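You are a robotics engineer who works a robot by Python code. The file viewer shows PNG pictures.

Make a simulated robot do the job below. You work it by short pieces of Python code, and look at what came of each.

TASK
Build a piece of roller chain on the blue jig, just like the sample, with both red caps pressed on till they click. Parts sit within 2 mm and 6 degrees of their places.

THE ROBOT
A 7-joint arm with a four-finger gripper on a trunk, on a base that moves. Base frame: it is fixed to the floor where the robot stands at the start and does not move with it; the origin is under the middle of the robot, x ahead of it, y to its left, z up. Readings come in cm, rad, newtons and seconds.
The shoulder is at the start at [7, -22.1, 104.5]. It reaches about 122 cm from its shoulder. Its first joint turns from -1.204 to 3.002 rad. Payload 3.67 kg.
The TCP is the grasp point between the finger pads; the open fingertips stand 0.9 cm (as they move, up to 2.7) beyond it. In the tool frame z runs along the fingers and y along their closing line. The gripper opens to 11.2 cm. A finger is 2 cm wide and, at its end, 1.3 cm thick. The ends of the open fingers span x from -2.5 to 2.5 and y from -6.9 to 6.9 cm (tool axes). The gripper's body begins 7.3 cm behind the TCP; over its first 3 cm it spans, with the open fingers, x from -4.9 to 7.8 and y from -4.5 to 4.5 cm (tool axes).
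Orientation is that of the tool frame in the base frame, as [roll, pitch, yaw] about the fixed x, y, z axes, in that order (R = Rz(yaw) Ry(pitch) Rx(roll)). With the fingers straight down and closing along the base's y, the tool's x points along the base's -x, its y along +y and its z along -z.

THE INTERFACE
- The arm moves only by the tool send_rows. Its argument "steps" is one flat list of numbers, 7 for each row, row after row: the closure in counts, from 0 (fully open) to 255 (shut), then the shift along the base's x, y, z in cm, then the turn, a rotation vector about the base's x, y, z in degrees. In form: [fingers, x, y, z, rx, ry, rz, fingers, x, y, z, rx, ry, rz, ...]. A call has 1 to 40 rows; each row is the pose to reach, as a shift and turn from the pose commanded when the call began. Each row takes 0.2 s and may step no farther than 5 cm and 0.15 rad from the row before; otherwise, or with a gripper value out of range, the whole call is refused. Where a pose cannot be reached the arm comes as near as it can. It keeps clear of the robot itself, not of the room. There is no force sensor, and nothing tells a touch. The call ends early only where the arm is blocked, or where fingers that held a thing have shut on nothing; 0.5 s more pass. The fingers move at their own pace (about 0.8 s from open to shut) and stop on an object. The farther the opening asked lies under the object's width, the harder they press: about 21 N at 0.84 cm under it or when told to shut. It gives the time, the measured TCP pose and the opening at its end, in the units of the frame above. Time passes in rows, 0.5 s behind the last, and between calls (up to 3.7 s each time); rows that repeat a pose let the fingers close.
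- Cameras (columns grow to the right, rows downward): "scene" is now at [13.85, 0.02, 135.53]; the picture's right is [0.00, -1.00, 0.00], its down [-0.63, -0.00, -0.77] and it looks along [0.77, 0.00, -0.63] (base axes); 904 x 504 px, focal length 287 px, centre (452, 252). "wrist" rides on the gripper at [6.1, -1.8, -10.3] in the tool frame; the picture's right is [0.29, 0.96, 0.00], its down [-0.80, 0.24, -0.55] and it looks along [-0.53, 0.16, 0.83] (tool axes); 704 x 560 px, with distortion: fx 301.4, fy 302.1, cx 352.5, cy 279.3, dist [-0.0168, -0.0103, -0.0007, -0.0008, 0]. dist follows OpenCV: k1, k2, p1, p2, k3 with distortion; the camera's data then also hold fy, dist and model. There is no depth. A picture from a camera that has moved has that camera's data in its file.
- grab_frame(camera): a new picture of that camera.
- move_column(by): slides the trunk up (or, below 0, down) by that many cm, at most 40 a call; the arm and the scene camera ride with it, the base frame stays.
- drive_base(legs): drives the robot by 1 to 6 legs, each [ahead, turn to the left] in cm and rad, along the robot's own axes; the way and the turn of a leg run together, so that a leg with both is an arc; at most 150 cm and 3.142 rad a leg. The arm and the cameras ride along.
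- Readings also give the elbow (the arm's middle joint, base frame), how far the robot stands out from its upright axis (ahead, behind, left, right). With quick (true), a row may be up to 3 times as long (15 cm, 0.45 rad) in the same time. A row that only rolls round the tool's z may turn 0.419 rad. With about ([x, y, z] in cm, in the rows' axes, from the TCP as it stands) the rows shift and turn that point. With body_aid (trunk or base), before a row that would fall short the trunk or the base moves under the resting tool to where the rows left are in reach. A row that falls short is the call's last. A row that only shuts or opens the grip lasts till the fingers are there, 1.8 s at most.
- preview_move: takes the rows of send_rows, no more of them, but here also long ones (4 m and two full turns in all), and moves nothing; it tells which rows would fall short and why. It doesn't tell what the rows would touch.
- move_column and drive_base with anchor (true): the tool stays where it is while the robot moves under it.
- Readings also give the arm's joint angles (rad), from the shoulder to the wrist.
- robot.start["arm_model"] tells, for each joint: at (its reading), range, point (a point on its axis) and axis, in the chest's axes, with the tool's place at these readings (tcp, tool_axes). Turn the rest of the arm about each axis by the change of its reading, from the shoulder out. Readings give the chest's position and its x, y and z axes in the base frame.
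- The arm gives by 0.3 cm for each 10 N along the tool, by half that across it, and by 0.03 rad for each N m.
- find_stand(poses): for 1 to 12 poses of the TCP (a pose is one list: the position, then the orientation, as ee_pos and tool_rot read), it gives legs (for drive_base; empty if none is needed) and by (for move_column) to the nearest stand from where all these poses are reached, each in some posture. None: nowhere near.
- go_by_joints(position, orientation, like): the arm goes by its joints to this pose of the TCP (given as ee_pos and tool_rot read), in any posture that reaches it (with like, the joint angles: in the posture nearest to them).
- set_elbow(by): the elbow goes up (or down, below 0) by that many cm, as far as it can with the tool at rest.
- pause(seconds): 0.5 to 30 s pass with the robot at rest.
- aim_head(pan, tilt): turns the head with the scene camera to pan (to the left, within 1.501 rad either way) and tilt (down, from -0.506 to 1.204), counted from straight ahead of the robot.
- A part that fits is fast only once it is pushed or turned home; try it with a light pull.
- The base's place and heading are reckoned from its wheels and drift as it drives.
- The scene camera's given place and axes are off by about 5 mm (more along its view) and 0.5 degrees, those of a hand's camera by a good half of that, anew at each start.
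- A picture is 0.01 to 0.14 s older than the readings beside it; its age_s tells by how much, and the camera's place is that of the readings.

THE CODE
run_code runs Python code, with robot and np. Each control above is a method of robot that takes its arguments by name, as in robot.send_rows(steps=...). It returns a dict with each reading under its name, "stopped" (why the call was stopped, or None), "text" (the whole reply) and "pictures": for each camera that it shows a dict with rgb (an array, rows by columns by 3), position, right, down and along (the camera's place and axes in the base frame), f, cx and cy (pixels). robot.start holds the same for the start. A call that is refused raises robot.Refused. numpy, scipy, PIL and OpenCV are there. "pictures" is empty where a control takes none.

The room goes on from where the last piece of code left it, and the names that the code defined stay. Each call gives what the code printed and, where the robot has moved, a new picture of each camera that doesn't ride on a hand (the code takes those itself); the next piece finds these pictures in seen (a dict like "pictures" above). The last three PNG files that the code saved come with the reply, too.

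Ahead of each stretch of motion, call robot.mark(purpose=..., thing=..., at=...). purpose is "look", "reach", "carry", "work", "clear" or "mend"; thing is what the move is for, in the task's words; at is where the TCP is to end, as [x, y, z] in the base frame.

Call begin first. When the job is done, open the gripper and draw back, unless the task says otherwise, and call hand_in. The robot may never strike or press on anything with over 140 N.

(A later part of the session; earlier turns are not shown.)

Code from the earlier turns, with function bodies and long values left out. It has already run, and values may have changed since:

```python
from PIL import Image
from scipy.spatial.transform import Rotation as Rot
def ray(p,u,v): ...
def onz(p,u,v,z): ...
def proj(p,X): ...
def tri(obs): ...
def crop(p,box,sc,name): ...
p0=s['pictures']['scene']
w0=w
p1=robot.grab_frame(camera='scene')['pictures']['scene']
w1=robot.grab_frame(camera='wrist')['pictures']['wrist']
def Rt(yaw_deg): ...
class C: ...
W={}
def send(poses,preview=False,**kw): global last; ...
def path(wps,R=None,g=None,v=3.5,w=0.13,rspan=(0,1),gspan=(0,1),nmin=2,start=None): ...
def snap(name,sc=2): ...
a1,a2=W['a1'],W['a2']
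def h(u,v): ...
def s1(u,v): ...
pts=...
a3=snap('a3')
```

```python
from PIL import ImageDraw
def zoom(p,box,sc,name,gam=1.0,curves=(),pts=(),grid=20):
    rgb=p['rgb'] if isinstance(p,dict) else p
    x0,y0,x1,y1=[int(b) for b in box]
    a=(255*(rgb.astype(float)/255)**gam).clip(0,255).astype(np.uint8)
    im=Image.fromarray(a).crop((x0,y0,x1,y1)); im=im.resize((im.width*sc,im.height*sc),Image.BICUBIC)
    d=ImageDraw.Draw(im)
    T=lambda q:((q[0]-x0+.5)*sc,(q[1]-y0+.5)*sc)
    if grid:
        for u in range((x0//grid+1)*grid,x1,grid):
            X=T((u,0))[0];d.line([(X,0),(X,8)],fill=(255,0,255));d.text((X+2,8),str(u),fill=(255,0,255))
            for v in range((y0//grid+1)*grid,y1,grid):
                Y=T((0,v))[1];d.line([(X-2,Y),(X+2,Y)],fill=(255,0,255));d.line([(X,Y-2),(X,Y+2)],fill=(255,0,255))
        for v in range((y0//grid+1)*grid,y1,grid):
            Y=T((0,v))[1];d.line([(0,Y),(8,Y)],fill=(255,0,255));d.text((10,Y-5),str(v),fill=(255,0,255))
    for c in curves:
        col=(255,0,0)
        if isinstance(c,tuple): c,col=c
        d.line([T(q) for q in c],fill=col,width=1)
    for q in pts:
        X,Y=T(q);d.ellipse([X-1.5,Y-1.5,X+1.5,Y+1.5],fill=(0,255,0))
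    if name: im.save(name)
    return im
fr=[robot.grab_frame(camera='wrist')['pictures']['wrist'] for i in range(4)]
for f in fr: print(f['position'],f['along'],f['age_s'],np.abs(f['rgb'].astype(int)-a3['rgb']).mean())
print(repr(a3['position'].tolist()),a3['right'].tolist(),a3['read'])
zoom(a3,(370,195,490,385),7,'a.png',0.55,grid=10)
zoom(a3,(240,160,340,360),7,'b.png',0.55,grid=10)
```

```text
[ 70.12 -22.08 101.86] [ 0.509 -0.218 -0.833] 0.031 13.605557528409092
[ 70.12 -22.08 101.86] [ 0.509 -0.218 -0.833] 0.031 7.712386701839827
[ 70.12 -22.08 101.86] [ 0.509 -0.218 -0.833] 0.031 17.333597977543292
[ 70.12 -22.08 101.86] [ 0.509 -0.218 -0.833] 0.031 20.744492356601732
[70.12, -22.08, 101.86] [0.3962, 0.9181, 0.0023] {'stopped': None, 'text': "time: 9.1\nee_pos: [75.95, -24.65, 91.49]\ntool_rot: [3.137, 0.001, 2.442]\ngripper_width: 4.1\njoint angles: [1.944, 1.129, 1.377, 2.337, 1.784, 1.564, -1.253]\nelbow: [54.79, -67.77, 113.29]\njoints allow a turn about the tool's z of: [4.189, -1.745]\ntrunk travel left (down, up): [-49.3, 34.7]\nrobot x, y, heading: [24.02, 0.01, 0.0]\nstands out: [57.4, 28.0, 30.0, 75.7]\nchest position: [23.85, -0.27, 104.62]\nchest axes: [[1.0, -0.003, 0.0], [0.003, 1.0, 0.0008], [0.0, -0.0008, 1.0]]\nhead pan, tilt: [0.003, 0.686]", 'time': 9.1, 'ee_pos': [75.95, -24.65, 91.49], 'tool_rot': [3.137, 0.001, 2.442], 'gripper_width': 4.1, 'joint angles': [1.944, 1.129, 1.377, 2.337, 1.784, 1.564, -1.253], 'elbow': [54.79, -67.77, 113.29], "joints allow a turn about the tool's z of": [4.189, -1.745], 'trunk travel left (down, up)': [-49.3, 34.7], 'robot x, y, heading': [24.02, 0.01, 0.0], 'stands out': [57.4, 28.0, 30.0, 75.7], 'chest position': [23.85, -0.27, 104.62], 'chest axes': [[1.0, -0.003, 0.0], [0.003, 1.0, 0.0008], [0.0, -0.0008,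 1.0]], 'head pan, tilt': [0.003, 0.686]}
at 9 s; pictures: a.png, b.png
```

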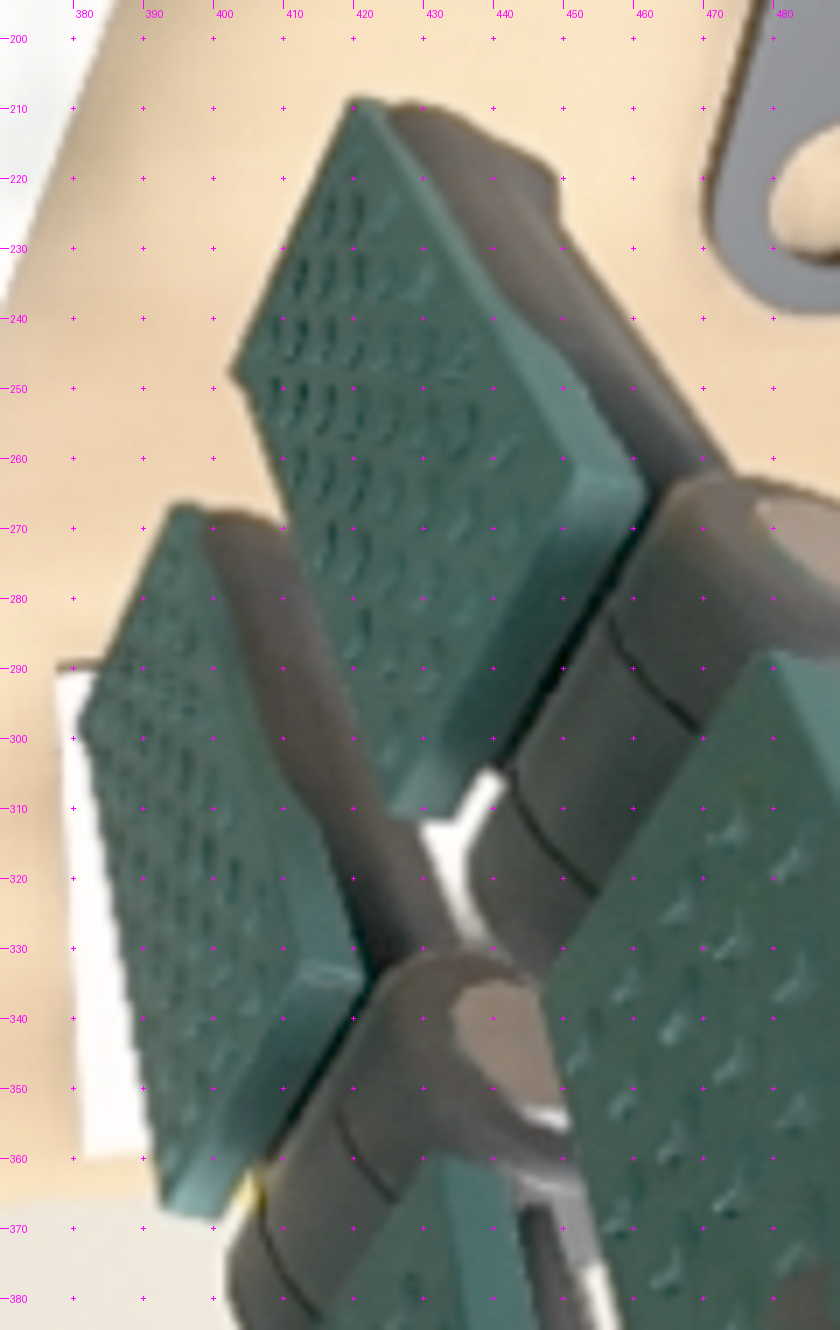

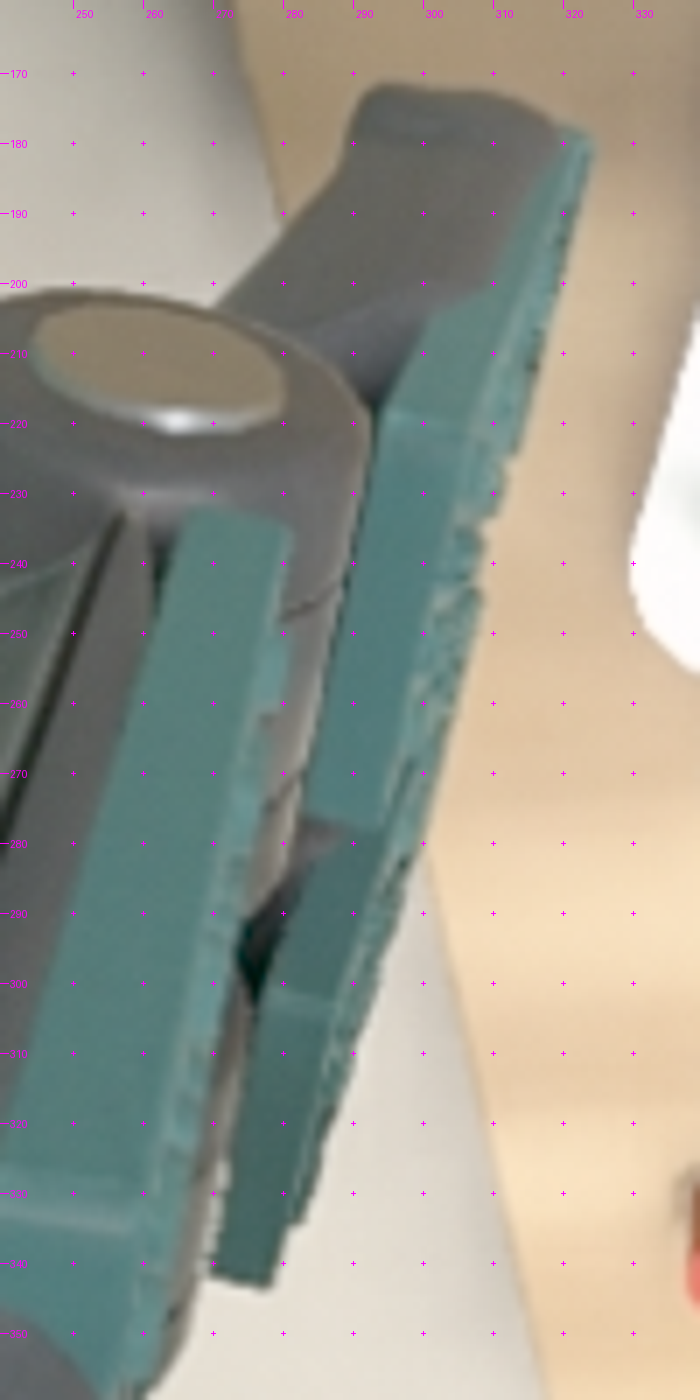

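```python
# nominal hand-eye, averaged from the given camera poses
acc=[]
for p,cp,cR in [(w0,np.array([42.87,32.5,117.59]),Rt(180)),(w1,np.array([67,32.3,117.6]),Rt(180))]+[(W[n],*W[n]['cmd'][:2]) for n in W]:
    M=cR.as_matrix();acc.append(np.r_[M.T@(p['position']-cp),M.T@p['right'],M.T@p['down'],M.T@p['along']]);print(acc[-1])
acc=np.array(acc).mean(0)
Rc=Rot.from_matrix(acc[3:].reshape(3,3).T)
def mkcam(pos,R,base=w0):
    M=R.as_matrix()
    return dict(position=np.array(pos,float),right=M[:,0],down=M[:,1],along=M[:,2],f=base['f'],fy=base['fy'],cx=base['cx'],cy=base['cy'],dist=base['dist'])
tc=np.array([6.1,-1.8,-10.3]);TC=mkcam(tc,Rc)
def onax(p,u,v,ax,val):
    o,d=ray(p,u,v); return o+d*(val-o[ax])/d[ax]
RP=[(419.3,208.3),(402.3,247.7),(394,266.3),(380.8,297.8),(451.5,262.5),(424.5,310.5),(412.5,332.5),(392.3,367)]
for q,x in zip(RP,[2.5,.5,-.5,-2.5]*2): print(onax(TC,*q,1,2.05),onax(TC,*q,0,x))
LP=[(324.3,179),(306,222),(293.5,278),(287.5,303),(278.5,343.5)]
for q,x in zip(LP,[2.5,2.5,.5,-.5,-2.5]): print(onax(TC,*q,0,x))
zoom(w0,(440,240,620,440),6,'a.png',0.55,grid=10)
zoom(w1,(90,145,240,345),6,'b.png',0.55,grid=10)
```

```text
[  5.97   -1.74  -10.32    0.287   0.958  -0.001  -0.798   0.239  -0.554  -0.53    0.16    0.833]
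[  6.04   -1.94  -10.35    0.284   0.959  -0.001  -0.799   0.236  -0.554  -0.531   0.158   0.833]
[  5.981  -2.018 -10.21    0.29    0.957  -0.005  -0.8     0.239  -0.551  -0.525   0.164   0.835]
[  5.919  -1.789 -10.33    0.289   0.957   0.002  -0.799   0.243  -0.55   -0.527   0.157   0.835]
[  5.855  -2.015 -10.36    0.287   0.958  -0.002  -0.798   0.238  -0.554  -0.53    0.161   0.833]
[2.735 2.05  1.415] [2.5   2.319 2.232]
[0.886 2.05  1.392] [0.5   2.335 2.256]
[-0.112  2.05   1.414] [-0.5    2.29   2.145]
[-1.908  2.05   1.332] [-2.5    2.334  2.192]
[ 2.856  2.05  -3.104] [ 2.5    2.473 -2.314]
[ 1.056  2.05  -3.083] [ 0.5    2.474 -2.288]
[ 0.107  2.05  -3.096] [-0.5    2.44  -2.367]
[-1.709  2.05  -3.034] [-2.5    2.44  -2.299]
[ 2.5   -1.912  2.33 ]
[ 2.5   -2.082 -2.282]
[ 0.5   -2.074 -2.246]
[-0.5   -2.081 -2.314]
[-2.5   -2.075 -2.292]
at 9 s; pictures: a.png, b.png
```

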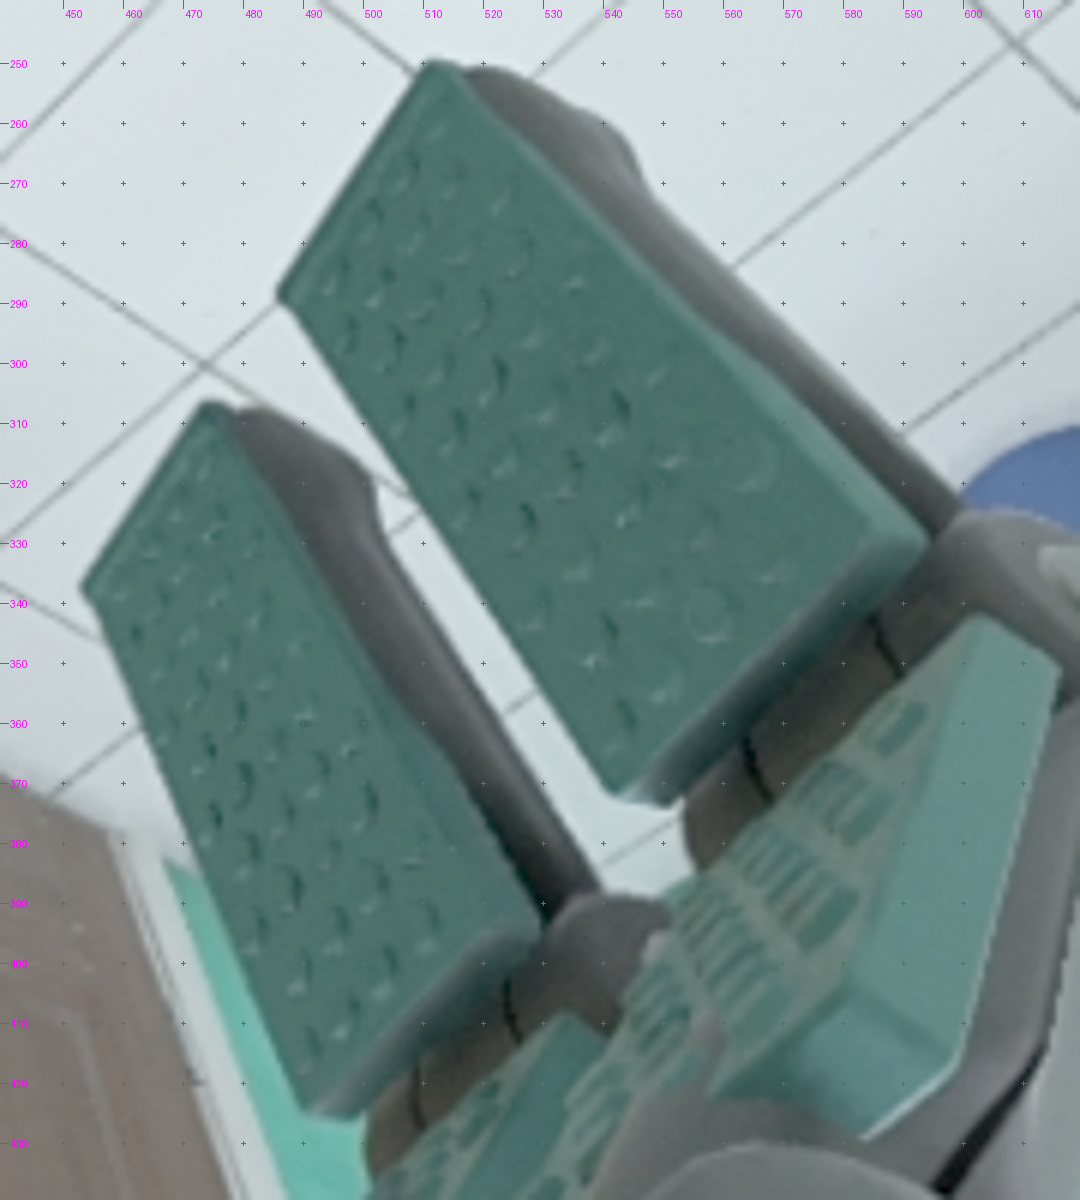

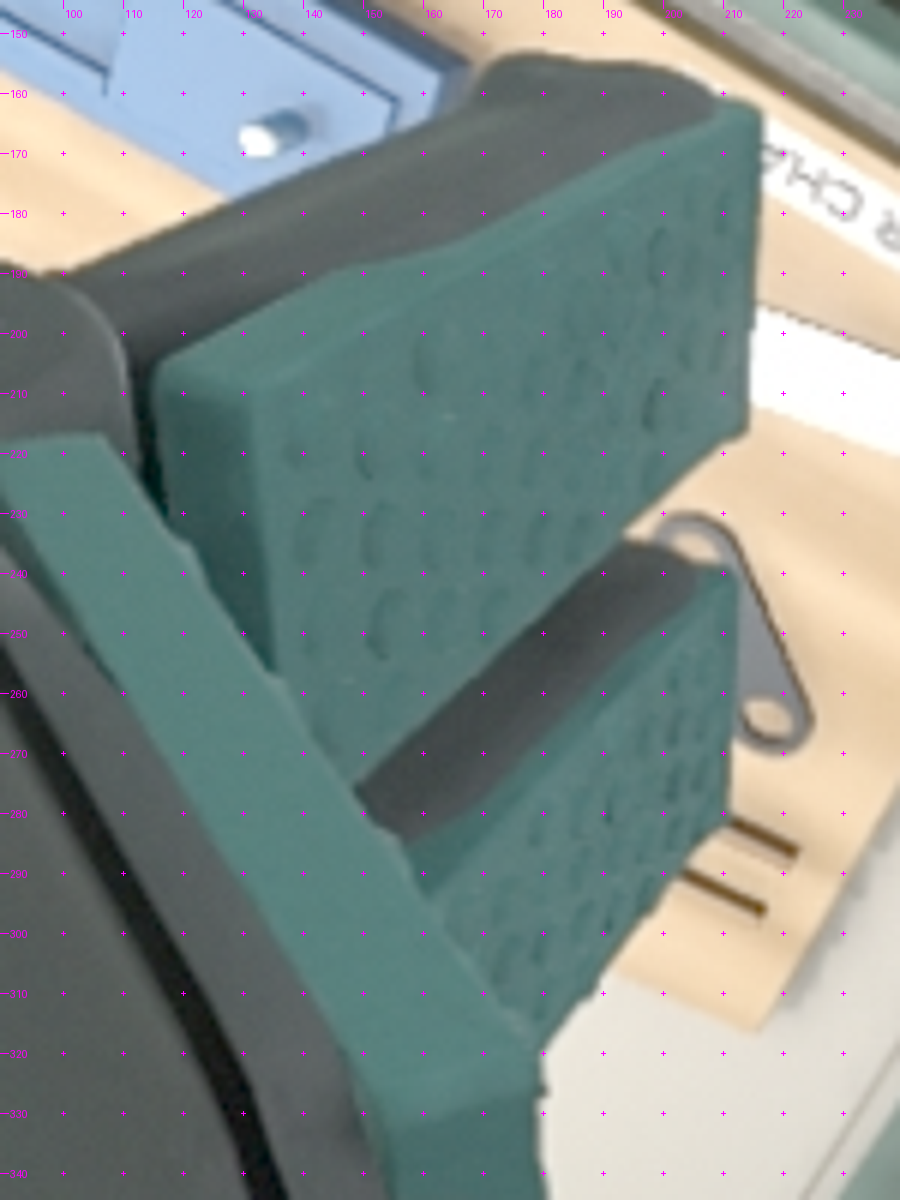

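```python
from scipy.optimize import least_squares
# (state, side, xcode, root, u, v)
FO=[]
for q,x,rt in zip(RP,[2,1,-1,-2]*2,[0]*4+[1]*4): FO.append((1,1,x,rt,*q))
for q,x,rt in zip(LP,[2,2,1,-1,-2],[0,1,1,1,1]): FO.append((1,-1,x,rt,*q))
for q,x,rt in zip([(510.7,249),(485.3,288.7),(473.3,306),(452.5,337.3),(585.5,327.5),(541.5,372),(520.5,393),(490,425)],[2,1,-1,-2]*2,[0]*4+[1]*4): FO.append((0,1,x,rt,*q))
for q,x,rt in zip([(216.7,163),(214.3,216.5),(212.7,240),(211,281.5),(131,209)],[2,1,-1,-2,2],[0,0,0,0,1]): FO.append((0,-1,x,rt,*q))
FO=np.array(FO)
def fres(tc_,Rc_,q):
    a,b,et,er,L,z1,z0=q
    st,sd,xc,rt=FO[:,:4].T
    X=np.stack([np.sign(xc)*np.where(abs(xc)==2,a,b),sd*(np.where(st==1,2.05,5.595)+np.where(rt==1,er,et)),np.where(st==1,z1,z0)-rt*L],1)
    return ((proj(mkcam(tc_,Rc_),X)-FO[:,4:])/np.where(rt==1,1.0,0.5)[:,None]).ravel()
def f(x): return np.r_[fres(x[:3],Rot.from_rotvec(x[3:6])*Rc,x[6:]),x[3:6]/0.005,(x[12]-0.9)/0.01]
o=least_squares(f,np.r_[tc,0,0,0,2.5,.5,0,0,4.5,2.4,.9])
print(o.x,np.degrees(o.x[3:6]));print(np.sqrt(np.diag(np.linalg.inv(o.jac.T@o.jac))));print(o.fun)
```

```text
[ 5.974 -1.928 -9.565  0.002 -0.001 -0.     2.468  0.509  0.015  0.171  4.411  2.665  0.9  ] [ 0.143 -0.056 -0.005]
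[0.03  0.032 0.047 0.002 0.003 0.001 0.011 0.008 0.018 0.016 0.032 0.027 0.01 ]
[ 0.617 -0.682 -0.101 -0.001  0.39  -0.387 -1.054  0.15   0.04  -0.734  0.065 -0.081  0.084 -0.551  0.332  0.693 -0.003  0.332  0.158 -0.452 -0.344
  0.372 -0.007  0.202 -0.287  0.501  0.145  0.681 -0.478 -0.503 -0.225  0.833  0.531 -0.2   -0.6   -0.664 -0.384  0.599  1.284 -0.469 -0.167  0.159
  0.306  0.027 -0.525 -0.226  0.272  0.883 -0.21  -1.071  0.174  0.553  0.498 -0.195 -0.018 -0.   ]
at 9 s; pictures: none, as the robot has not moved
```

```python
tc=o.x[:3].copy();Rc0=Rc;Rc=Rot.from_rotvec(o.x[3:6])*Rc0;fq=o.x[6:].copy();TC=mkcam(tc,Rc)
def nomcam(n):
    cp,cR,_=W[n]['cmd'];c=mkcam(cp+cR.apply(tc),cR*Rc);c['rgb']=W[n]['rgb'];return c
A1,A2,A3=[nomcam(n) for n in('a1','a2','a3')]
pts=dict(pegR=((110,76),(626,159),(1376,70)),pegL=((562,262),(1204,284),None),jNL=((654,206),(1284,187),None),jFR=((86,138),(541,256),(1178,213)),
 tFR=(None,(562,222),(1226,165)),tNL=((628,228),(1260,221),None),
 pkNR=((254,63),(794,108),None),pkFR=((248,175),(765,262),None),pkNL=((477,161),(1079,173),None),pkFL=((459,261),(1024,315),None),
 bush=((630,515),(1165,581),None),cap=((608,633),(1080,715),None),cap2=(None,(210,595),(695,683)),stub=((284,349),(740,466),(1321,405)),stub0=((139,295),None,(1130,421)),
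 pAt=(None,(114,285),(760,361)),pBt=(None,(100,442),(697,544)),pA=(None,(203,263),(752,322)),pB=(None,(182,403),(698,482)),
 k1a=((46,146),(463,276),(1037,265)),k1b=((39,268),(447,429),(982,444)),r2=(None,(383,93),(1027,68)),r3=((184,356),None,(1207,475)),card=((358,473),None,(1342,536)),cardR=(None,(266,513),(757,581)))
for n,q in pts.items(): print(n,*tri([(c,*h(*x)) for c,x in zip((A1,A2,A3),q) if x]))
print('scene only',tri([(p0,350+821/6-.5,185+420/6-.5),(p1,*s1(886,465))]),tri([(p0,350+507/6-.5,185+358/6-.5),(p1,*s1(543,377))]))
zoom(A2,(370,40,660,200),5,'a.png',0.8)
zoom(A1,(30,0,340,180),5,'b.png',0.8)
zoom(A3,(540,0,704,130),8,'c.png',0.8)
```

```text
pegR [73.433 -9.048 86.816] [0.033, 0.023, 0.036]
pegL [78.184  5.412 86.626] [0.021, 0.021]
jNL [76.296  8.514 84.671] [0.003, 0.003]
jFR [ 75.274 -12.083  85.072] [0.027, 0.001, 0.025]
tFR [ 74.53  -11.206  85.404] [0.007, 0.007]
tNL [77.036  7.618 85.223] [0.017, 0.017]
pkNR [72.94  -4.939 85.327] [0.012, 0.012]
pkFR [76.272 -5.981 85.483] [0.005, 0.005]
pkNL [75.313  2.29  85.335] [0.03, 0.03]
pkFL [78.654  1.26  85.439] [0.015, 0.015]
bush [89.068  7.888 85.491] [0.019, 0.019]
cap [97.107  6.697 84.729] [0.059, 0.059]
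cap2 [ 85.019 -28.835  84.669] [0.003, 0.003]
stub [82.812 -7.326 84.022] [0.102, 0.042, 0.14]
stub0 [ 80.944 -12.907  84.101] [0.074, 0.074]
pAt [ 73.949 -22.316  87.566] [0.003, 0.003]
pBt [ 77.708 -25.492  87.632] [0.005, 0.005]
pA [ 73.888 -22.255  84.271] [0.041, 0.041]
pB [ 77.68  -25.489  84.215] [0.074, 0.074]
k1a [ 75.546 -14.891  83.913] [0.059, 0.025, 0.047]
k1b [ 80.042 -17.101  83.983] [0.088, 0.013, 0.1]
r2 [ 71.106 -14.975  84.939] [0.026, 0.026]
r3 [ 83.161 -11.195  84.899] [0.075, 0.075]
card [88.753 -5.622 83.648] [0.119, 0.119]
cardR [ 82.171 -25.203  83.852] [0.07, 0.07]
scene only (array([74.201, -9.356, 85.338]), [0.151, 0.151]) (array([79.206,  5.293, 84.972]), [0.099, 0.099])
at 9 s; pictures: a.png, b.png, c.png
```

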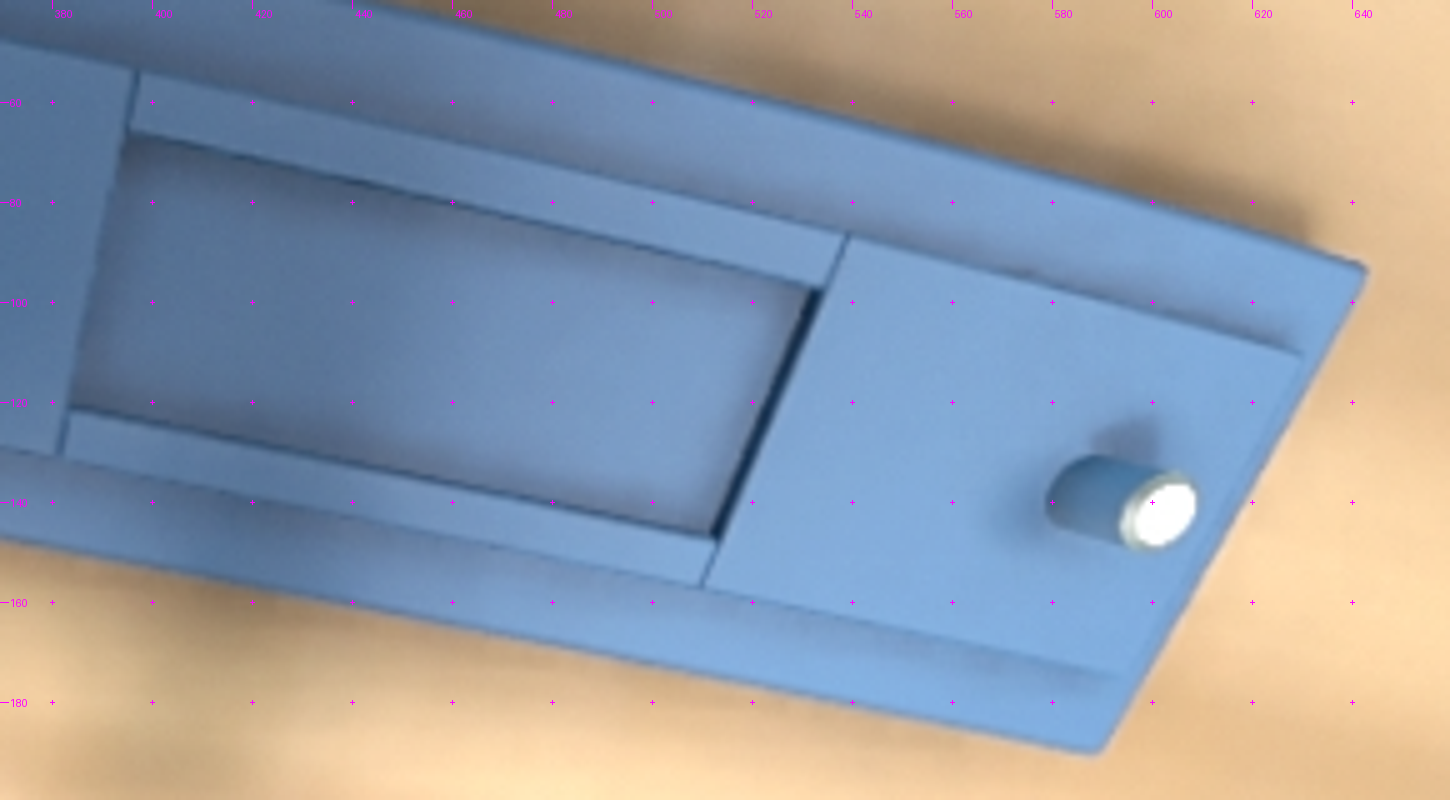

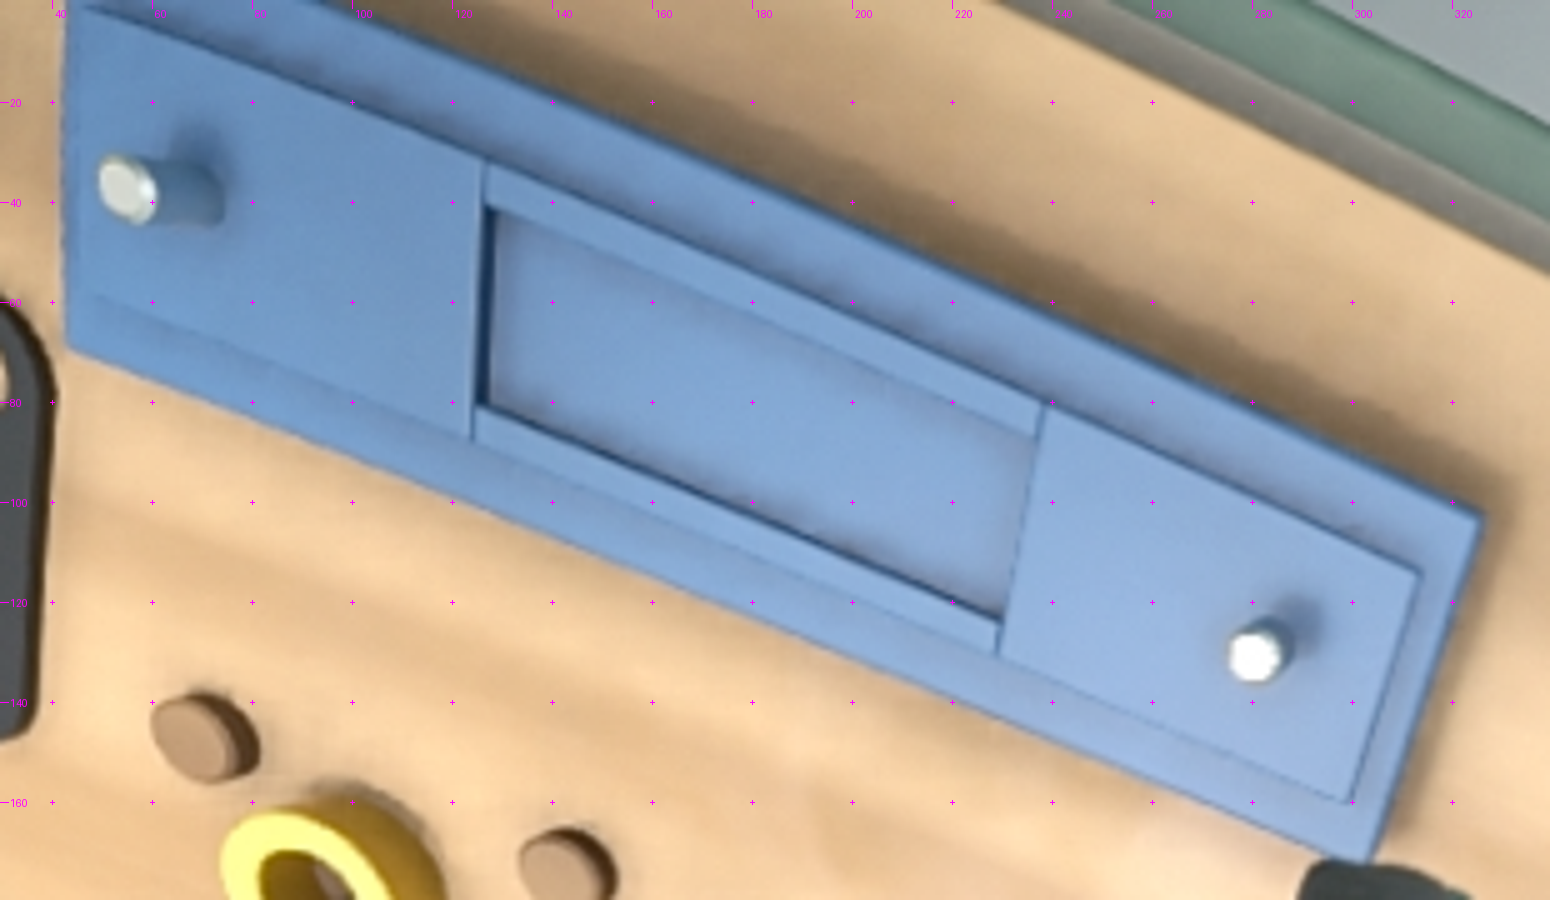

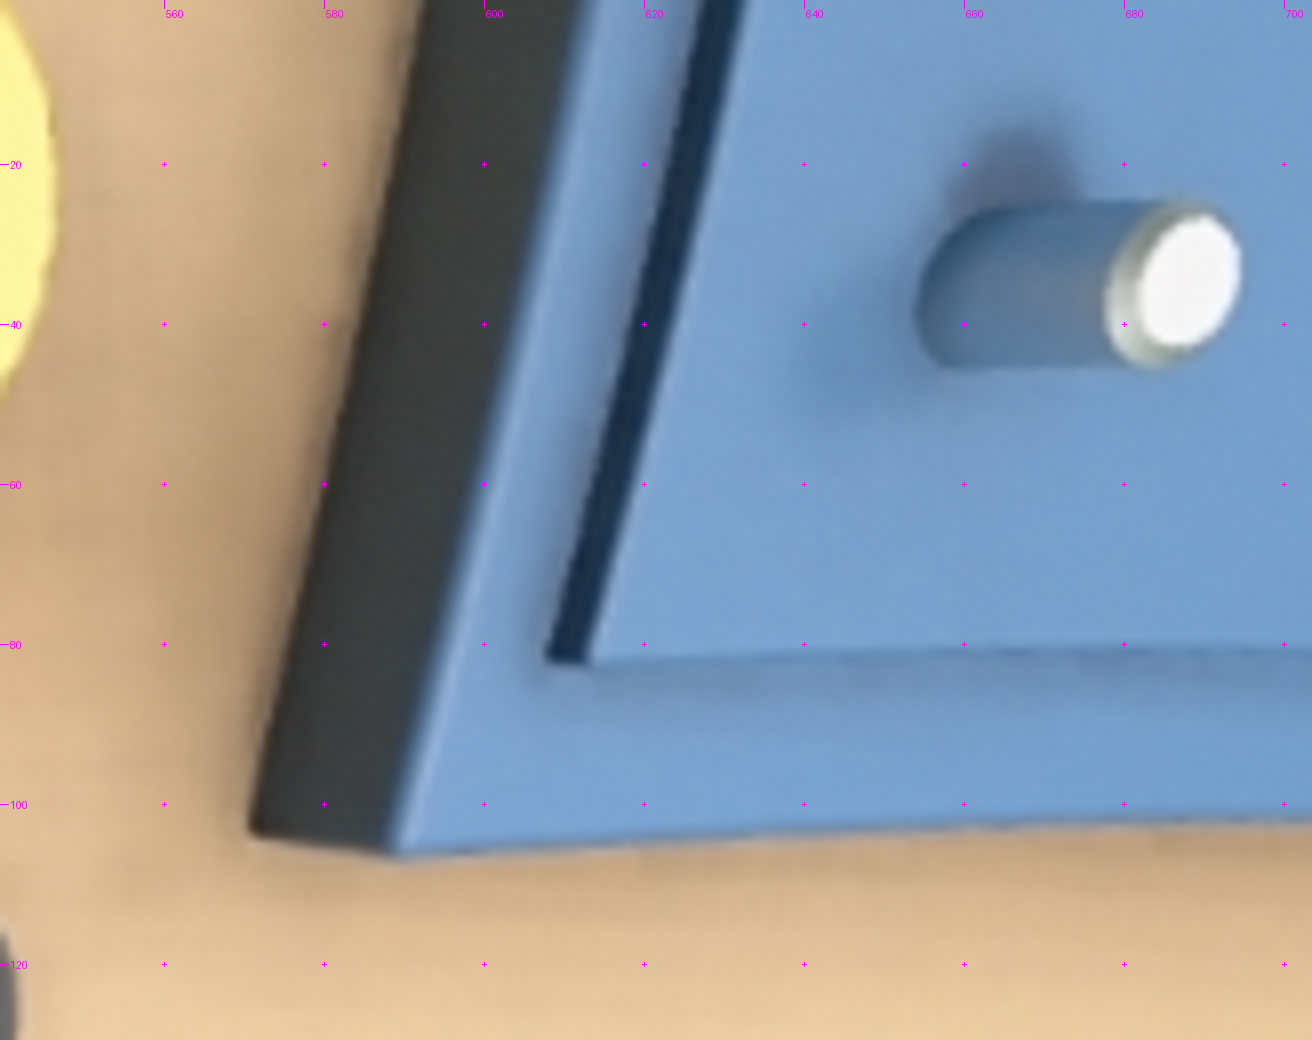

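```python
src='''
import numpy as np, cv2
from scipy.spatial.transform import Rotation as Rot
from scipy.ndimage import map_coordinates, gaussian_filter
class PD(dict):
    rec=None
    def __getitem__(s,k):
        if s.rec is not None: s.rec.add(k)
        return dict.get(s,k,0.0)
P=PD(); PRI={}; OBJ={}; VIEW={}
def rv2m(v): return cv2.Rodrigues(np.array(v,float))[0]
def Rz(a): c,s=np.cos(a),np.sin(a); return np.array([[c,-s,0],[s,c,0],[0,0,1.]])
FL=np.diag([1.,-1,-1])
def toolpose(n):
    cp,cR,_=W[n]['cmd']
    return cp+np.array([P[n+'.x'],P[n+'.y'],P[n+'.z']]), rv2m([P[n+'.rx'],P[n+'.ry'],P[n+'.rz']])@cR.as_matrix()
def campose(n):
    p,M=toolpose(n)
    return p+M@np.array([P['he.x'],P['he.y'],P['he.z']]), M@rv2m([P['he.rx'],P['he.ry'],P['he.rz']])@RC0
def pj(c,M,X):
    q=(X-c)@M; z=np.maximum(q[:,2],.3); x=q[:,0]/z;y=q[:,1]/z;r2=np.minimum(x*x+y*y,3.2)
    k=1+(-.0168+P['k1'])*r2+(-.0103+P['k2'])*r2*r2; p1,p2=-.0007,-.0008
    xd=x*k+2*p1*x*y+p2*(r2+2*x*x); yd=y*k+p1*(r2+2*y*y)+2*p2*x*y
    s=1+P['df']
    return np.stack([301.4*s*xd+352.5+P['dcx'],302.1*s*yd+279.3+P['dcy']],1)
def vproj(n,X): return pj(*campose(n),np.atleast_2d(np.array(X,float)))
def vcam(n):
    c,M=campose(n); s=1+P['df']
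    return dict(position=c,right=M[:,0],down=M[:,1],along=M[:,2],f=301.4*s,fy=302.1*s,cx=352.5+P['dcx'],cy=279.3+P['dcy'],dist=np.array([-.0168+P['k1'],-.0103+P['k2'],-.0007,-.0008,0]),rgb=W[n]['rgb'])
def objpose(o,n=None):
    M=rv2m([P[o+'.rx'],P[o+'.ry'],0])@Rz(P[o+'.a'])
    if OBJ[o].get('held'):   # frame: tool x, tool -y, tool -z (up)
        p,T=toolpose(n); T=T@FL
        return p+T@np.array([P[o+'.x'],P[o+'.y'],P[o+'.z']]),T@M
    return np.array([P[o+'.x'],P[o+'.y'],P['z0']+P[o+'.z']+sum(P[k] for k in OBJ[o].get('on',()))]),M
def circ(x,r,z,rule,sgn=1,N=28):
    a=(np.arange(N)+.5)/N*2*np.pi; nrm=np.stack([np.cos(a),np.sin(a),0*a],1)
    return (nrm*r+[x,0,z],np.stack([-nrm[:,1],nrm[:,0],0*a],1),nrm*sgn,rule)
def seg(a,b,nrm,rule,N=12):
    a=np.array(a,float);b=np.array(b,float);t=((np.arange(N)+1)/(N+1))[:,None]
    return (a+(b-a)*t,np.tile((b-a)/np.linalg.norm(b-a),(N,1)),np.tile(np.array(nrm,float),(N,1)),rule)
def stad(hp,r,z,rule):
    X,T,Nn,_=circ(0,r,z,rule,N=32); X[:,0]+=np.sign(Nn[:,0])*hp
    A=seg([-hp,r,z],[hp,r,z],[0,1,0],rule,16);B=seg([-hp,-r,z],[hp,-r,z],[0,-1,0],rule,16)
    return (np.r_[X,A[0],B[0]],np.r_[T,A[1],B[1]],np.r_[Nn,A[2],B[2]],rule)
def sil(x,r,z0,z1,c,N=6):
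    d=np.array([c[0]-x,c[1]]);D=np.linalg.norm(d);a0=np.arctan2(d[1],d[0]);b=np.arccos(min(r/D,1));out=[]
    for a in(a0+b,a0-b):
        q=[x+r*np.cos(a),r*np.sin(a)];out.append(seg(q+[z0],q+[z1],[np.cos(a),np.sin(a),0],'all' if D>r+1.5 else 'none',N))
    return out
def rect(A,B,z,rule,NA=30,NB=10):
    return [seg([-A,B,z],[A,B,z],[0,1,0],rule,NA),seg([-A,-B,z],[A,-B,z],[0,-1,0],rule,NA),seg([A,-B,z],[A,B,z],[1,0,0],rule,NB),seg([-A,-B,z],[-A,B,z],[-1,0,0],rule,NB)]
def plate(w,t): hp=P['pitch']/2; return [stad(hp,w,t,'back'),stad(hp,w,0,'front')]
def holes(r,t): hp=P['pitch']/2; return [circ(x,r,z,ru,-1) for x in(hp,-hp) for z,ru in((t,'back'),(0,'front'))]
def curves(ty,c):
    if ty=='kplate': return plate(P['Wk'],P['t'])+holes(P['rh'],P['t'])
    if ty=='gplate':
        hp=P['pitch']/2; return [stad(hp,P['Wg'],P['t'],'all')]+[circ(x,P['rg'],P['t'],'all',-1) for x in(hp,-hp)]
    if ty=='pinlink':
        hp=P['pitch']/2; L=[stad(hp,P['Wg'],P['t'],'all')]
        for x in(hp,-hp): L+=sil(x,P['rp'],P['t'],P['Hp']-.1,c,10)+[circ(x,P['rp'],P['t'],'front',N=16),circ(x,P['rpt'],P['Hp'],'back',N=16)]
        return L
    if ty=='bushlink':
        hp=P['pitch']/2; L=plate(P['Wk'],P['t'])
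        for x in(hp,-hp): L+=sil(x,P['rb'],P['t'],P['Hb']-.5,c,6)+[circ(x,P['rb'],P['t'],'front',N=20),circ(x,P['rbt'],P['Hb'],'back',N=20),circ(x,P['rbi'],P['Hb'],'all',-1,N=20)]
        return L
    if ty=='roller': return [circ(0,P['Rrt'],P['Hr'],'all',N=40),circ(0,P['rr'],P['Hr'],'all',-1),circ(0,P['Rr'],0.04,'front',N=40)]+sil(0,P['Rr'],0,P['Hr'],c,4)
    if ty=='cap': return [circ(0,P['rct'],P['Hc'],'back',N=24),circ(0,P['rc'],0,'front',N=24)]+sil(0,P['rc'],0,P['Hc']-.1,c,5)
    if ty=='stub': return [circ(0,P['rs'],P['Hs'],'back',N=24),circ(0,P['rs'],0,'front',N=24)]
    if ty=='card': return rect(P['cA'],P['cB'],P['cH'],'all',30,14)
    if ty=='jig':
        zt=P['jH']+P['tH']
        L=rect(P['jA'],P['jB'],P['jH'],'back')+rect(P['jA'],P['jB'],0,'wide')+rect(P['tA'],P['tB'],zt,'wide')+rect(P['tA'],P['tB'],P['jH'],'wide')
        for z in (zt,P['jH']): L+=[(X,T,-Nn,'wide') for X,T,Nn,_ in rect(P['pA'],P['pB'],z,'wide',16,8)[2:]]
        for s in(1,-1):
            x=s*P['peg']; L+=[circ(x,P['rpegt'],P['pegH'],'all',N=16),circ(x,P['rpeg'],zt,'wide',N=16)]+sil(x,P['rpeg'],zt,P['pegH']-.1,c,4)
        return L
def sdf(ty,X):
    x,y,z=X.T; hp=P['pitch']/2
    pr=lambda d,z0,z1:np.maximum(d,np.maximum(z0-z,z-z1))
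    ds=np.hypot(np.maximum(abs(x)-hp,0),y); dh=np.hypot(abs(x)-hp,y); r=np.hypot(x,y)
    if ty=='kplate': return pr(np.maximum(ds-P['Wk'],P['rh']-dh),0,P['t'])
    if ty=='gplate': return pr(np.maximum(ds-P['Wg'],P['rg']-dh),0,P['t'])
    if ty=='pinlink': return np.minimum(pr(ds-P['Wg'],0,P['t']),pr(dh-P['rp'],0,P['Hp']-.08))
    if ty=='bushlink': return np.minimum(pr(ds-P['Wk'],0,P['t']),np.minimum(pr(dh-P['rb'],0,P['Hb']-.35),pr(dh-P['rbt'],0,P['Hb'])))
    if ty=='roller': return pr(np.maximum(r-P['Rr'],P['rr']-r),0,P['Hr'])
    if ty=='cap': return pr(r-P['rc'],0,P['Hc']-.05)
    if ty=='stub': return pr(r-P['rs'],0,P['Hs'])
    if ty=='card': return pr(np.hypot(np.maximum(abs(x)-7.5,0),y+1.3)-1.9,0,4.2)
    if ty=='jig': return np.minimum(pr(np.maximum(abs(x)-P['jA'],abs(y)-P['jB']),0,P['jH']),pr(np.hypot(abs(x)-P['peg'],y)-P['rpeg'],0,P['pegH']-.1))
def tipz(w): return float(np.interp(w,[0,1,2.3,3,4.1,6,8,11.2],[2.5,2.62,2.7,2.7,2.665,2.45,2.05,.9]))
def fingermask(n):
    w=W[n]['read']['gripper_width'];zt=tipz(w);hw=w/2
    c=np.array([P['he.x'],P['he.y'],P['he.z']]);M=rv2m([P['he.rx'],P['he.ry'],P['he.rz']])@RC0
    m=np.zeros((560,704),np.uint8)
    for s in(1,-1):
        for xs in((.5,2.5),(-2.5,-.5)):
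            for prof in([(hw,zt),(hw+1.35,zt),(hw+.15,zt-4.45),(hw+1.5,zt-4.45)],[(hw+.6,zt-4),(hw+1.9,zt-4),(hw+2.1,zt-5.8),(hw+.3,zt-5.8)]):
                X=np.array([[x,s*y,z] for x in xs for y,z in prof]); cv2.fillConvexPoly(m,cv2.convexHull(np.round(pj(c,M,X)).astype(np.int32)),1)
        X=np.array([[x,s*y,z] for x in(-2.6,2.6) for y,z in[(hw+.1,zt-5.3),(hw+2,zt-5.3),(3.5,-7.3),(min(1.6,hw+.6),-7.3)]]); cv2.fillConvexPoly(m,cv2.convexHull(np.round(pj(c,M,X)).astype(np.int32)),1)
    cv2.fillPoly(m,[np.array([[0,540],[15,490],[55,455],[90,437],[120,390],[170,365],[215,362],[250,385],[265,417],[530,452],[560,428],[620,445],[660,510],[704,545],[704,560],[0,560]],np.int32)],1)
    return cv2.dilate(m,np.ones((7,7),np.uint8))
def geom(n,o):
    c,M=campose(n);p,R=objpose(o,n);cl=R.T@(c-p);L=curves(OBJ[o]['ty'],cl)
    return c,M,p,R,cl,L
def pred(n,o):
    c,M,p,R,cl,L=geom(n,o)
    return pj(c,M,np.concatenate([l[0] for l in L])@R.T+p)
def visible(n,o):
    c,M,p,R,cl,L=geom(n,o);ok=[]
    for X,T,Nn,rule in L:
        d=cl-X; f=(d*Nn).sum(1)/np.abs(d[:,2])
        ok.append({'all':f>-99,'none':f>99,'back':f<=0,'front':f>0,'wide':f>.4}[rule])
    ok=np.concatenate(ok);X=np.concatenate([l[0] for l in L])@R.T+p;T=np.concatenate([l[1] for l in L])@R.T
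    u=pj(c,M,X);t=pj(c,M,X+T*.01)-u;t/=np.linalg.norm(t,axis=1)[:,None]+1e-12;nr=np.stack([t[:,1],-t[:,0]],1)
    q=(X-c)@M
    ok&=(u[:,0]>5)&(u[:,0]<698)&(u[:,1]>5)&(u[:,1]<554)&(q[:,2]>2)&(np.hypot(q[:,0],q[:,1])<1.75*q[:,2])
    m=fingermask(n);i=np.where(ok)[0];ok[i]&=m[np.round(u[i,1]).astype(int),np.round(u[i,0]).astype(int)]==0
    i=np.where(ok)[0]
    if len(i):
        D=c-X[i];D/=np.linalg.norm(D,axis=1)[:,None];ss=np.r_[np.arange(.08,1,.06),np.arange(1,16,.12)]
        Y=(X[i,None]+D[:,None]*ss[None,:,None]).reshape(-1,3)
        for o2 in VIEW[n]:
            p2,R2=objpose(o2,n);d=sdf(OBJ[o2]['ty'],(Y-p2)@R2).reshape(len(i),-1)
            ok[i]&=(d>(-.03 if o2==o else np.minimum(.12,ss*.3-.06))).all(1)
    return u,nr,ok
def ycc(n):
    if 'ycc' not in W[n]:
        a=cv2.cvtColor(W[n]['rgb'].astype(np.float32),cv2.COLOR_RGB2YCrCb)
        W[n]['ycc']=[gaussian_filter(a[...,k],.6) for k in range(3)]
    return W[n]['ycc']
def measure(n,o,rad):
    u,nr,ok=visible(n,o);i=np.where(ok)[0]
    if len(i)<4: return None
    s=np.arange(-rad-.5,rad+.51,.25);Q=u[i,None]+nr[i,None]*s[None,:,None]
    g=0
    for ch,wt in zip(ycc(n),(1,.6,.6)):
        v=map_coordinates(ch,[Q[...,1],Q[...,0]],order=3,prefilter=False,mode='nearest');g=g+wt*np.gradient(v,.25,axis=1)**2
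    g=np.sqrt(g);pk=np.zeros_like(g,bool);pk[:,1:-1]=(g[:,1:-1]>=g[:,:-2])&(g[:,1:-1]>g[:,2:])
    sc=np.where(pk,g*np.exp(-.5*(s/(rad*.8))**2),0);k=np.clip(sc.argmax(1),1,len(s)-2);j=np.arange(len(i))
    a,b,c=g[j,k-1],g[j,k],g[j,k+1];off=s[k]+.25*.5*(a-c)/np.minimum(a-2*b+c,-1e-9)
    good=(sc.max(1)>0)&(b>4)
    if good.sum()<4: return None
    return i[good],(u[i]+nr[i]*off[:,None])[good],nr[i][good],np.clip(b[good]/15,.3,1)
EXTRA=[]
def fit(views,free,rads=(4,3,2,2),objs=None,verbose=True,sig=.9):
    free=list(dict.fromkeys(free));ix={k:i for i,k in enumerate(free)}
    for rad in rads:
        blocks=[];MS={}
        for n in views:
            for o in VIEW[n]:
                if (objs and o not in objs) or OBJ[o].get('skip') or (n,o) in SKIP: continue
                m=measure(n,o,rad)
                if m is None: continue
                MS[n,o]=m
                blocks.append((lambda n=n,o=o,m=m:((pred(n,o)[m[0]]-m[1])*m[2]).sum(1),m[3]))
        blocks+=[(f,None) for f in EXTRA]
        for it in range(2):
            H=np.eye(len(free))*1e-6;gv=np.zeros(len(free));rs=[]
            for f,wt in blocks:
                P.rec=set();r=f();dep=[k for k in P.rec if k in ix];P.rec=None
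                if wt is not None: rs.append(r)
                if not dep: continue
                w=np.ones(len(r)) if wt is None else wt/sig**2/(1+(r/(rad*.25))**2)
                J=np.zeros((len(r),len(dep)))
                for j,k in enumerate(dep):
                    v=P[k];P[k]=v+1e-5;J[:,j]=(f()-r)/1e-5;P[k]=v
                ii=[ix[k] for k in dep];H[np.ix_(ii,ii)]+=J.T@(J*w[:,None]);gv[ii]+=J.T@(w*r)
            for k in free:
                m,s=PRI.get(k,(P[k],1.0));H[ix[k],ix[k]]+=1/s**2;gv[ix[k]]+=(P[k]-m)/s**2
            d=-np.linalg.solve(H,gv)
            for k in free: P[k]=P[k]+d[ix[k]]
    SD.update(zip(free,np.sqrt(np.diag(np.linalg.inv(H)))));MEAS.update(MS)
    rs=np.concatenate(rs)
    if verbose: print('edges',len(rs),'median |r| %.2f'%np.median(abs(rs)),'inliers %.2f'%(abs(rs)<.8).mean())
SD={};MEAS={};SKIP=set()
def vp(n): return [n+'.'+k for k in('x','y','z','rx','ry','rz')]
def op(o): return [o+'.x',o+'.y']+([o+'.a'] if OBJ[o]['ty'] not in('roller','cap','stub') else [])
def addview(n,objs):
    VIEW[n]=list(objs)
    for k in vp(n): PRI[k]=(0,.005 if '.r' in k else .07)
def addobj(o,ty,x,y,a=0,z=0,**kw):
    OBJ[o]=dict(ty=ty,**kw);P[o+'.x']=x;P[o+'.y']=y;P[o+'.a']=np.radians(a);P[o+'.z']=z
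def show(ks): print('  '.join('%s=%.3f(%.3f)'%((k,np.degrees(P[k]),np.degrees(SD.get(k,0))) if k.endswith(('.a','.rx','.ry','.rz')) else (k,P[k],SD.get(k,0))) for k in ks))
def overlay(n,box=(0,0,704,460),sc=2,name='o.png',gam=.85,objs=None,grid=0):
    pts=[]
    for o in objs or VIEW[n]:
        u,nr,ok=visible(n,o);pts+=list(u[ok])
    return zoom(W[n],box,sc,name,gam,pts=pts,grid=grid)
'''
open('lib.py','w').write(src);exec(src)
RC0=Rc0.as_matrix()
for k,v in zip(vp('he'),o.x[:6]):P[k]=v
for k in vp('he')[3:]:PRI[k]=(0,.006)
FQ=['f.a_','f.b','f.et','f.er','f.L','f.z1','f.z0']
for k,v in zip(FQ,fq):P[k]=v
PRI['f.z0']=(.9,.005)
def fing():
    a,b,et,er,L,z1,z0=[P[k] for k in FQ]
    st,sd,xc,rt=FO[:,:4].T
    X=np.stack([np.sign(xc)*np.where(abs(xc)==2,a,b),sd*(np.where(st==1,2.05,5.595)+np.where(rt==1,er,et)),np.where(st==1,z1,z0)-rt*L],1)
    c=np.array([P['he.x'],P['he.y'],P['he.z']]);M=rv2m([P['he.rx'],P['he.ry'],P['he.rz']])@RC0
    return ((pj(c,M,X)-FO[:,4:])/np.where(rt==1,1.0,0.5)[:,None]).ravel()
EXTRA.append(fing)
P.update(z0=83.6,pitch=5.0,t=.3,Wk=1.15,Wg=1.2,rh=.62,rg=.38,rp=.35,rpt=.3,Hp=3.8,rb=.65,rbt=.55,rbi=.4,Hb=2.1,Rr=1.4,Rrt=1.35,rr=.75,Hr=1.3,rc=.6,rct=.55,Hc=1.2,rs=.6,Hs=.4,cA=10.3,cB=3.8,cH=.1,jA=10.,jB=2.6,jH=1.35,tH=.35,tA=9.4,tB=1.75,pA=3.8,pB=1.3,peg=7.6,rpeg=.35,rpegt=.27,pegH=3.1)
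PRI.update(df=(0,.004),dcx=(0,1),dcy=(0,1),k1=(0,.003),k2=(0,.002))
def two(o,ty,A,B): addobj(o,ty,(A[0]+B[0])/2,(A[1]+B[1])/2,np.degrees(np.arctan2(A[1]-B[1],A[0]-B[0])));print(o,A,B,np.linalg.norm(np.array(A)-B))
two('jig','jig',[78.184,5.412],[73.433,-9.048])
two('pin','pinlink',[73.9,-22.28],[77.69,-25.49])
two('k1','kplate',[75.546,-14.891],[80.042,-17.101])
two('k2','kplate',onz(A2,*h(1301,505),83.5),onz(A2,*h(1311,593),83.5))
two('g','gplate',onz(A1,*h(901,377),83.6),onz(A1,*h(791,354),83.6))
two('b1','bushlink',onz(A2,*h(1165,581),85.5),onz(A2,*h(1028,608),85.5))
for n_,c_,q in(('r1',A3,(795,5)),('r2',A3,(1027,68)),('r3',A3,(1207,475)),('r4',A1,(362,423))):
    X=onz(c_,*h(*q),84.9);addobj(n_,'roller',X[0],X[1]);print(n_,X)
addobj('c1','cap',85.02,-28.835);addobj('c2','cap',97.1,6.7)
for n_,c_,q in(('s1',A3,(1130,421)),('s2',A2,(740,466)),('s3',A1,(422,401)),('s4',A2,(1052,517))):
    X=onz(c_,*h(*q),83.95);addobj(n_,'stub',X[0],X[1]);print(n_,X)
cc=[onz(A2,*h(266,513),83.75),onz(A1,*h(358,473),83.65),onz(A1,*h(347,583),83.65)];print(cc)
m_=(cc[0]+cc[2])/2;addobj('card','card',m_[0],m_[1],71.6);P['cA']=np.linalg.norm(cc[0]-cc[1])/2;P['cB']=np.linalg.norm(cc[2]-cc[1])/2
NOW=list(OBJ)
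for n in('a1','a2','a3'): addview(n,NOW);overlay(n,name=n+'o.png')
```

```text
jig [78.184, 5.412] [73.433, -9.048] 15.22049936762917
pin [73.9, -22.28] [77.69, -25.49] 4.966709172077617
k1 [75.546, -14.891] [80.042, -17.101] 5.009801992095092
k2 [87.752 14.043 83.5  ] [92.366 16.258 83.5  ] 5.11785747703579
g [82.083 19.709 83.6  ] [81.506 14.627 83.6  ] 5.1139055454611295
b1 [89.036  7.877 85.5  ] [89.58   2.898 85.5  ] 5.008629552778388
r1 [ 68.272 -19.201  84.9  ]
r2 [ 71.133 -14.965  84.9  ]
r3 [ 83.069 -11.2    84.9  ]
r4 [85.708 -4.196 84.9  ]
s1 [ 80.955 -12.825  83.95 ]
s2 [82.881 -7.354 83.95 ]
s3 [84.837 -1.753 83.95 ]
s4 [86.609  4.022 83.95 ]
[array([ 82.286, -25.354,  83.75 ]), array([88.88 , -5.694, 83.65 ]), array([95.742, -7.89 , 83.65 ])]
at 9 s; pictures: a1o.png, a2o.png, a3o.png
```

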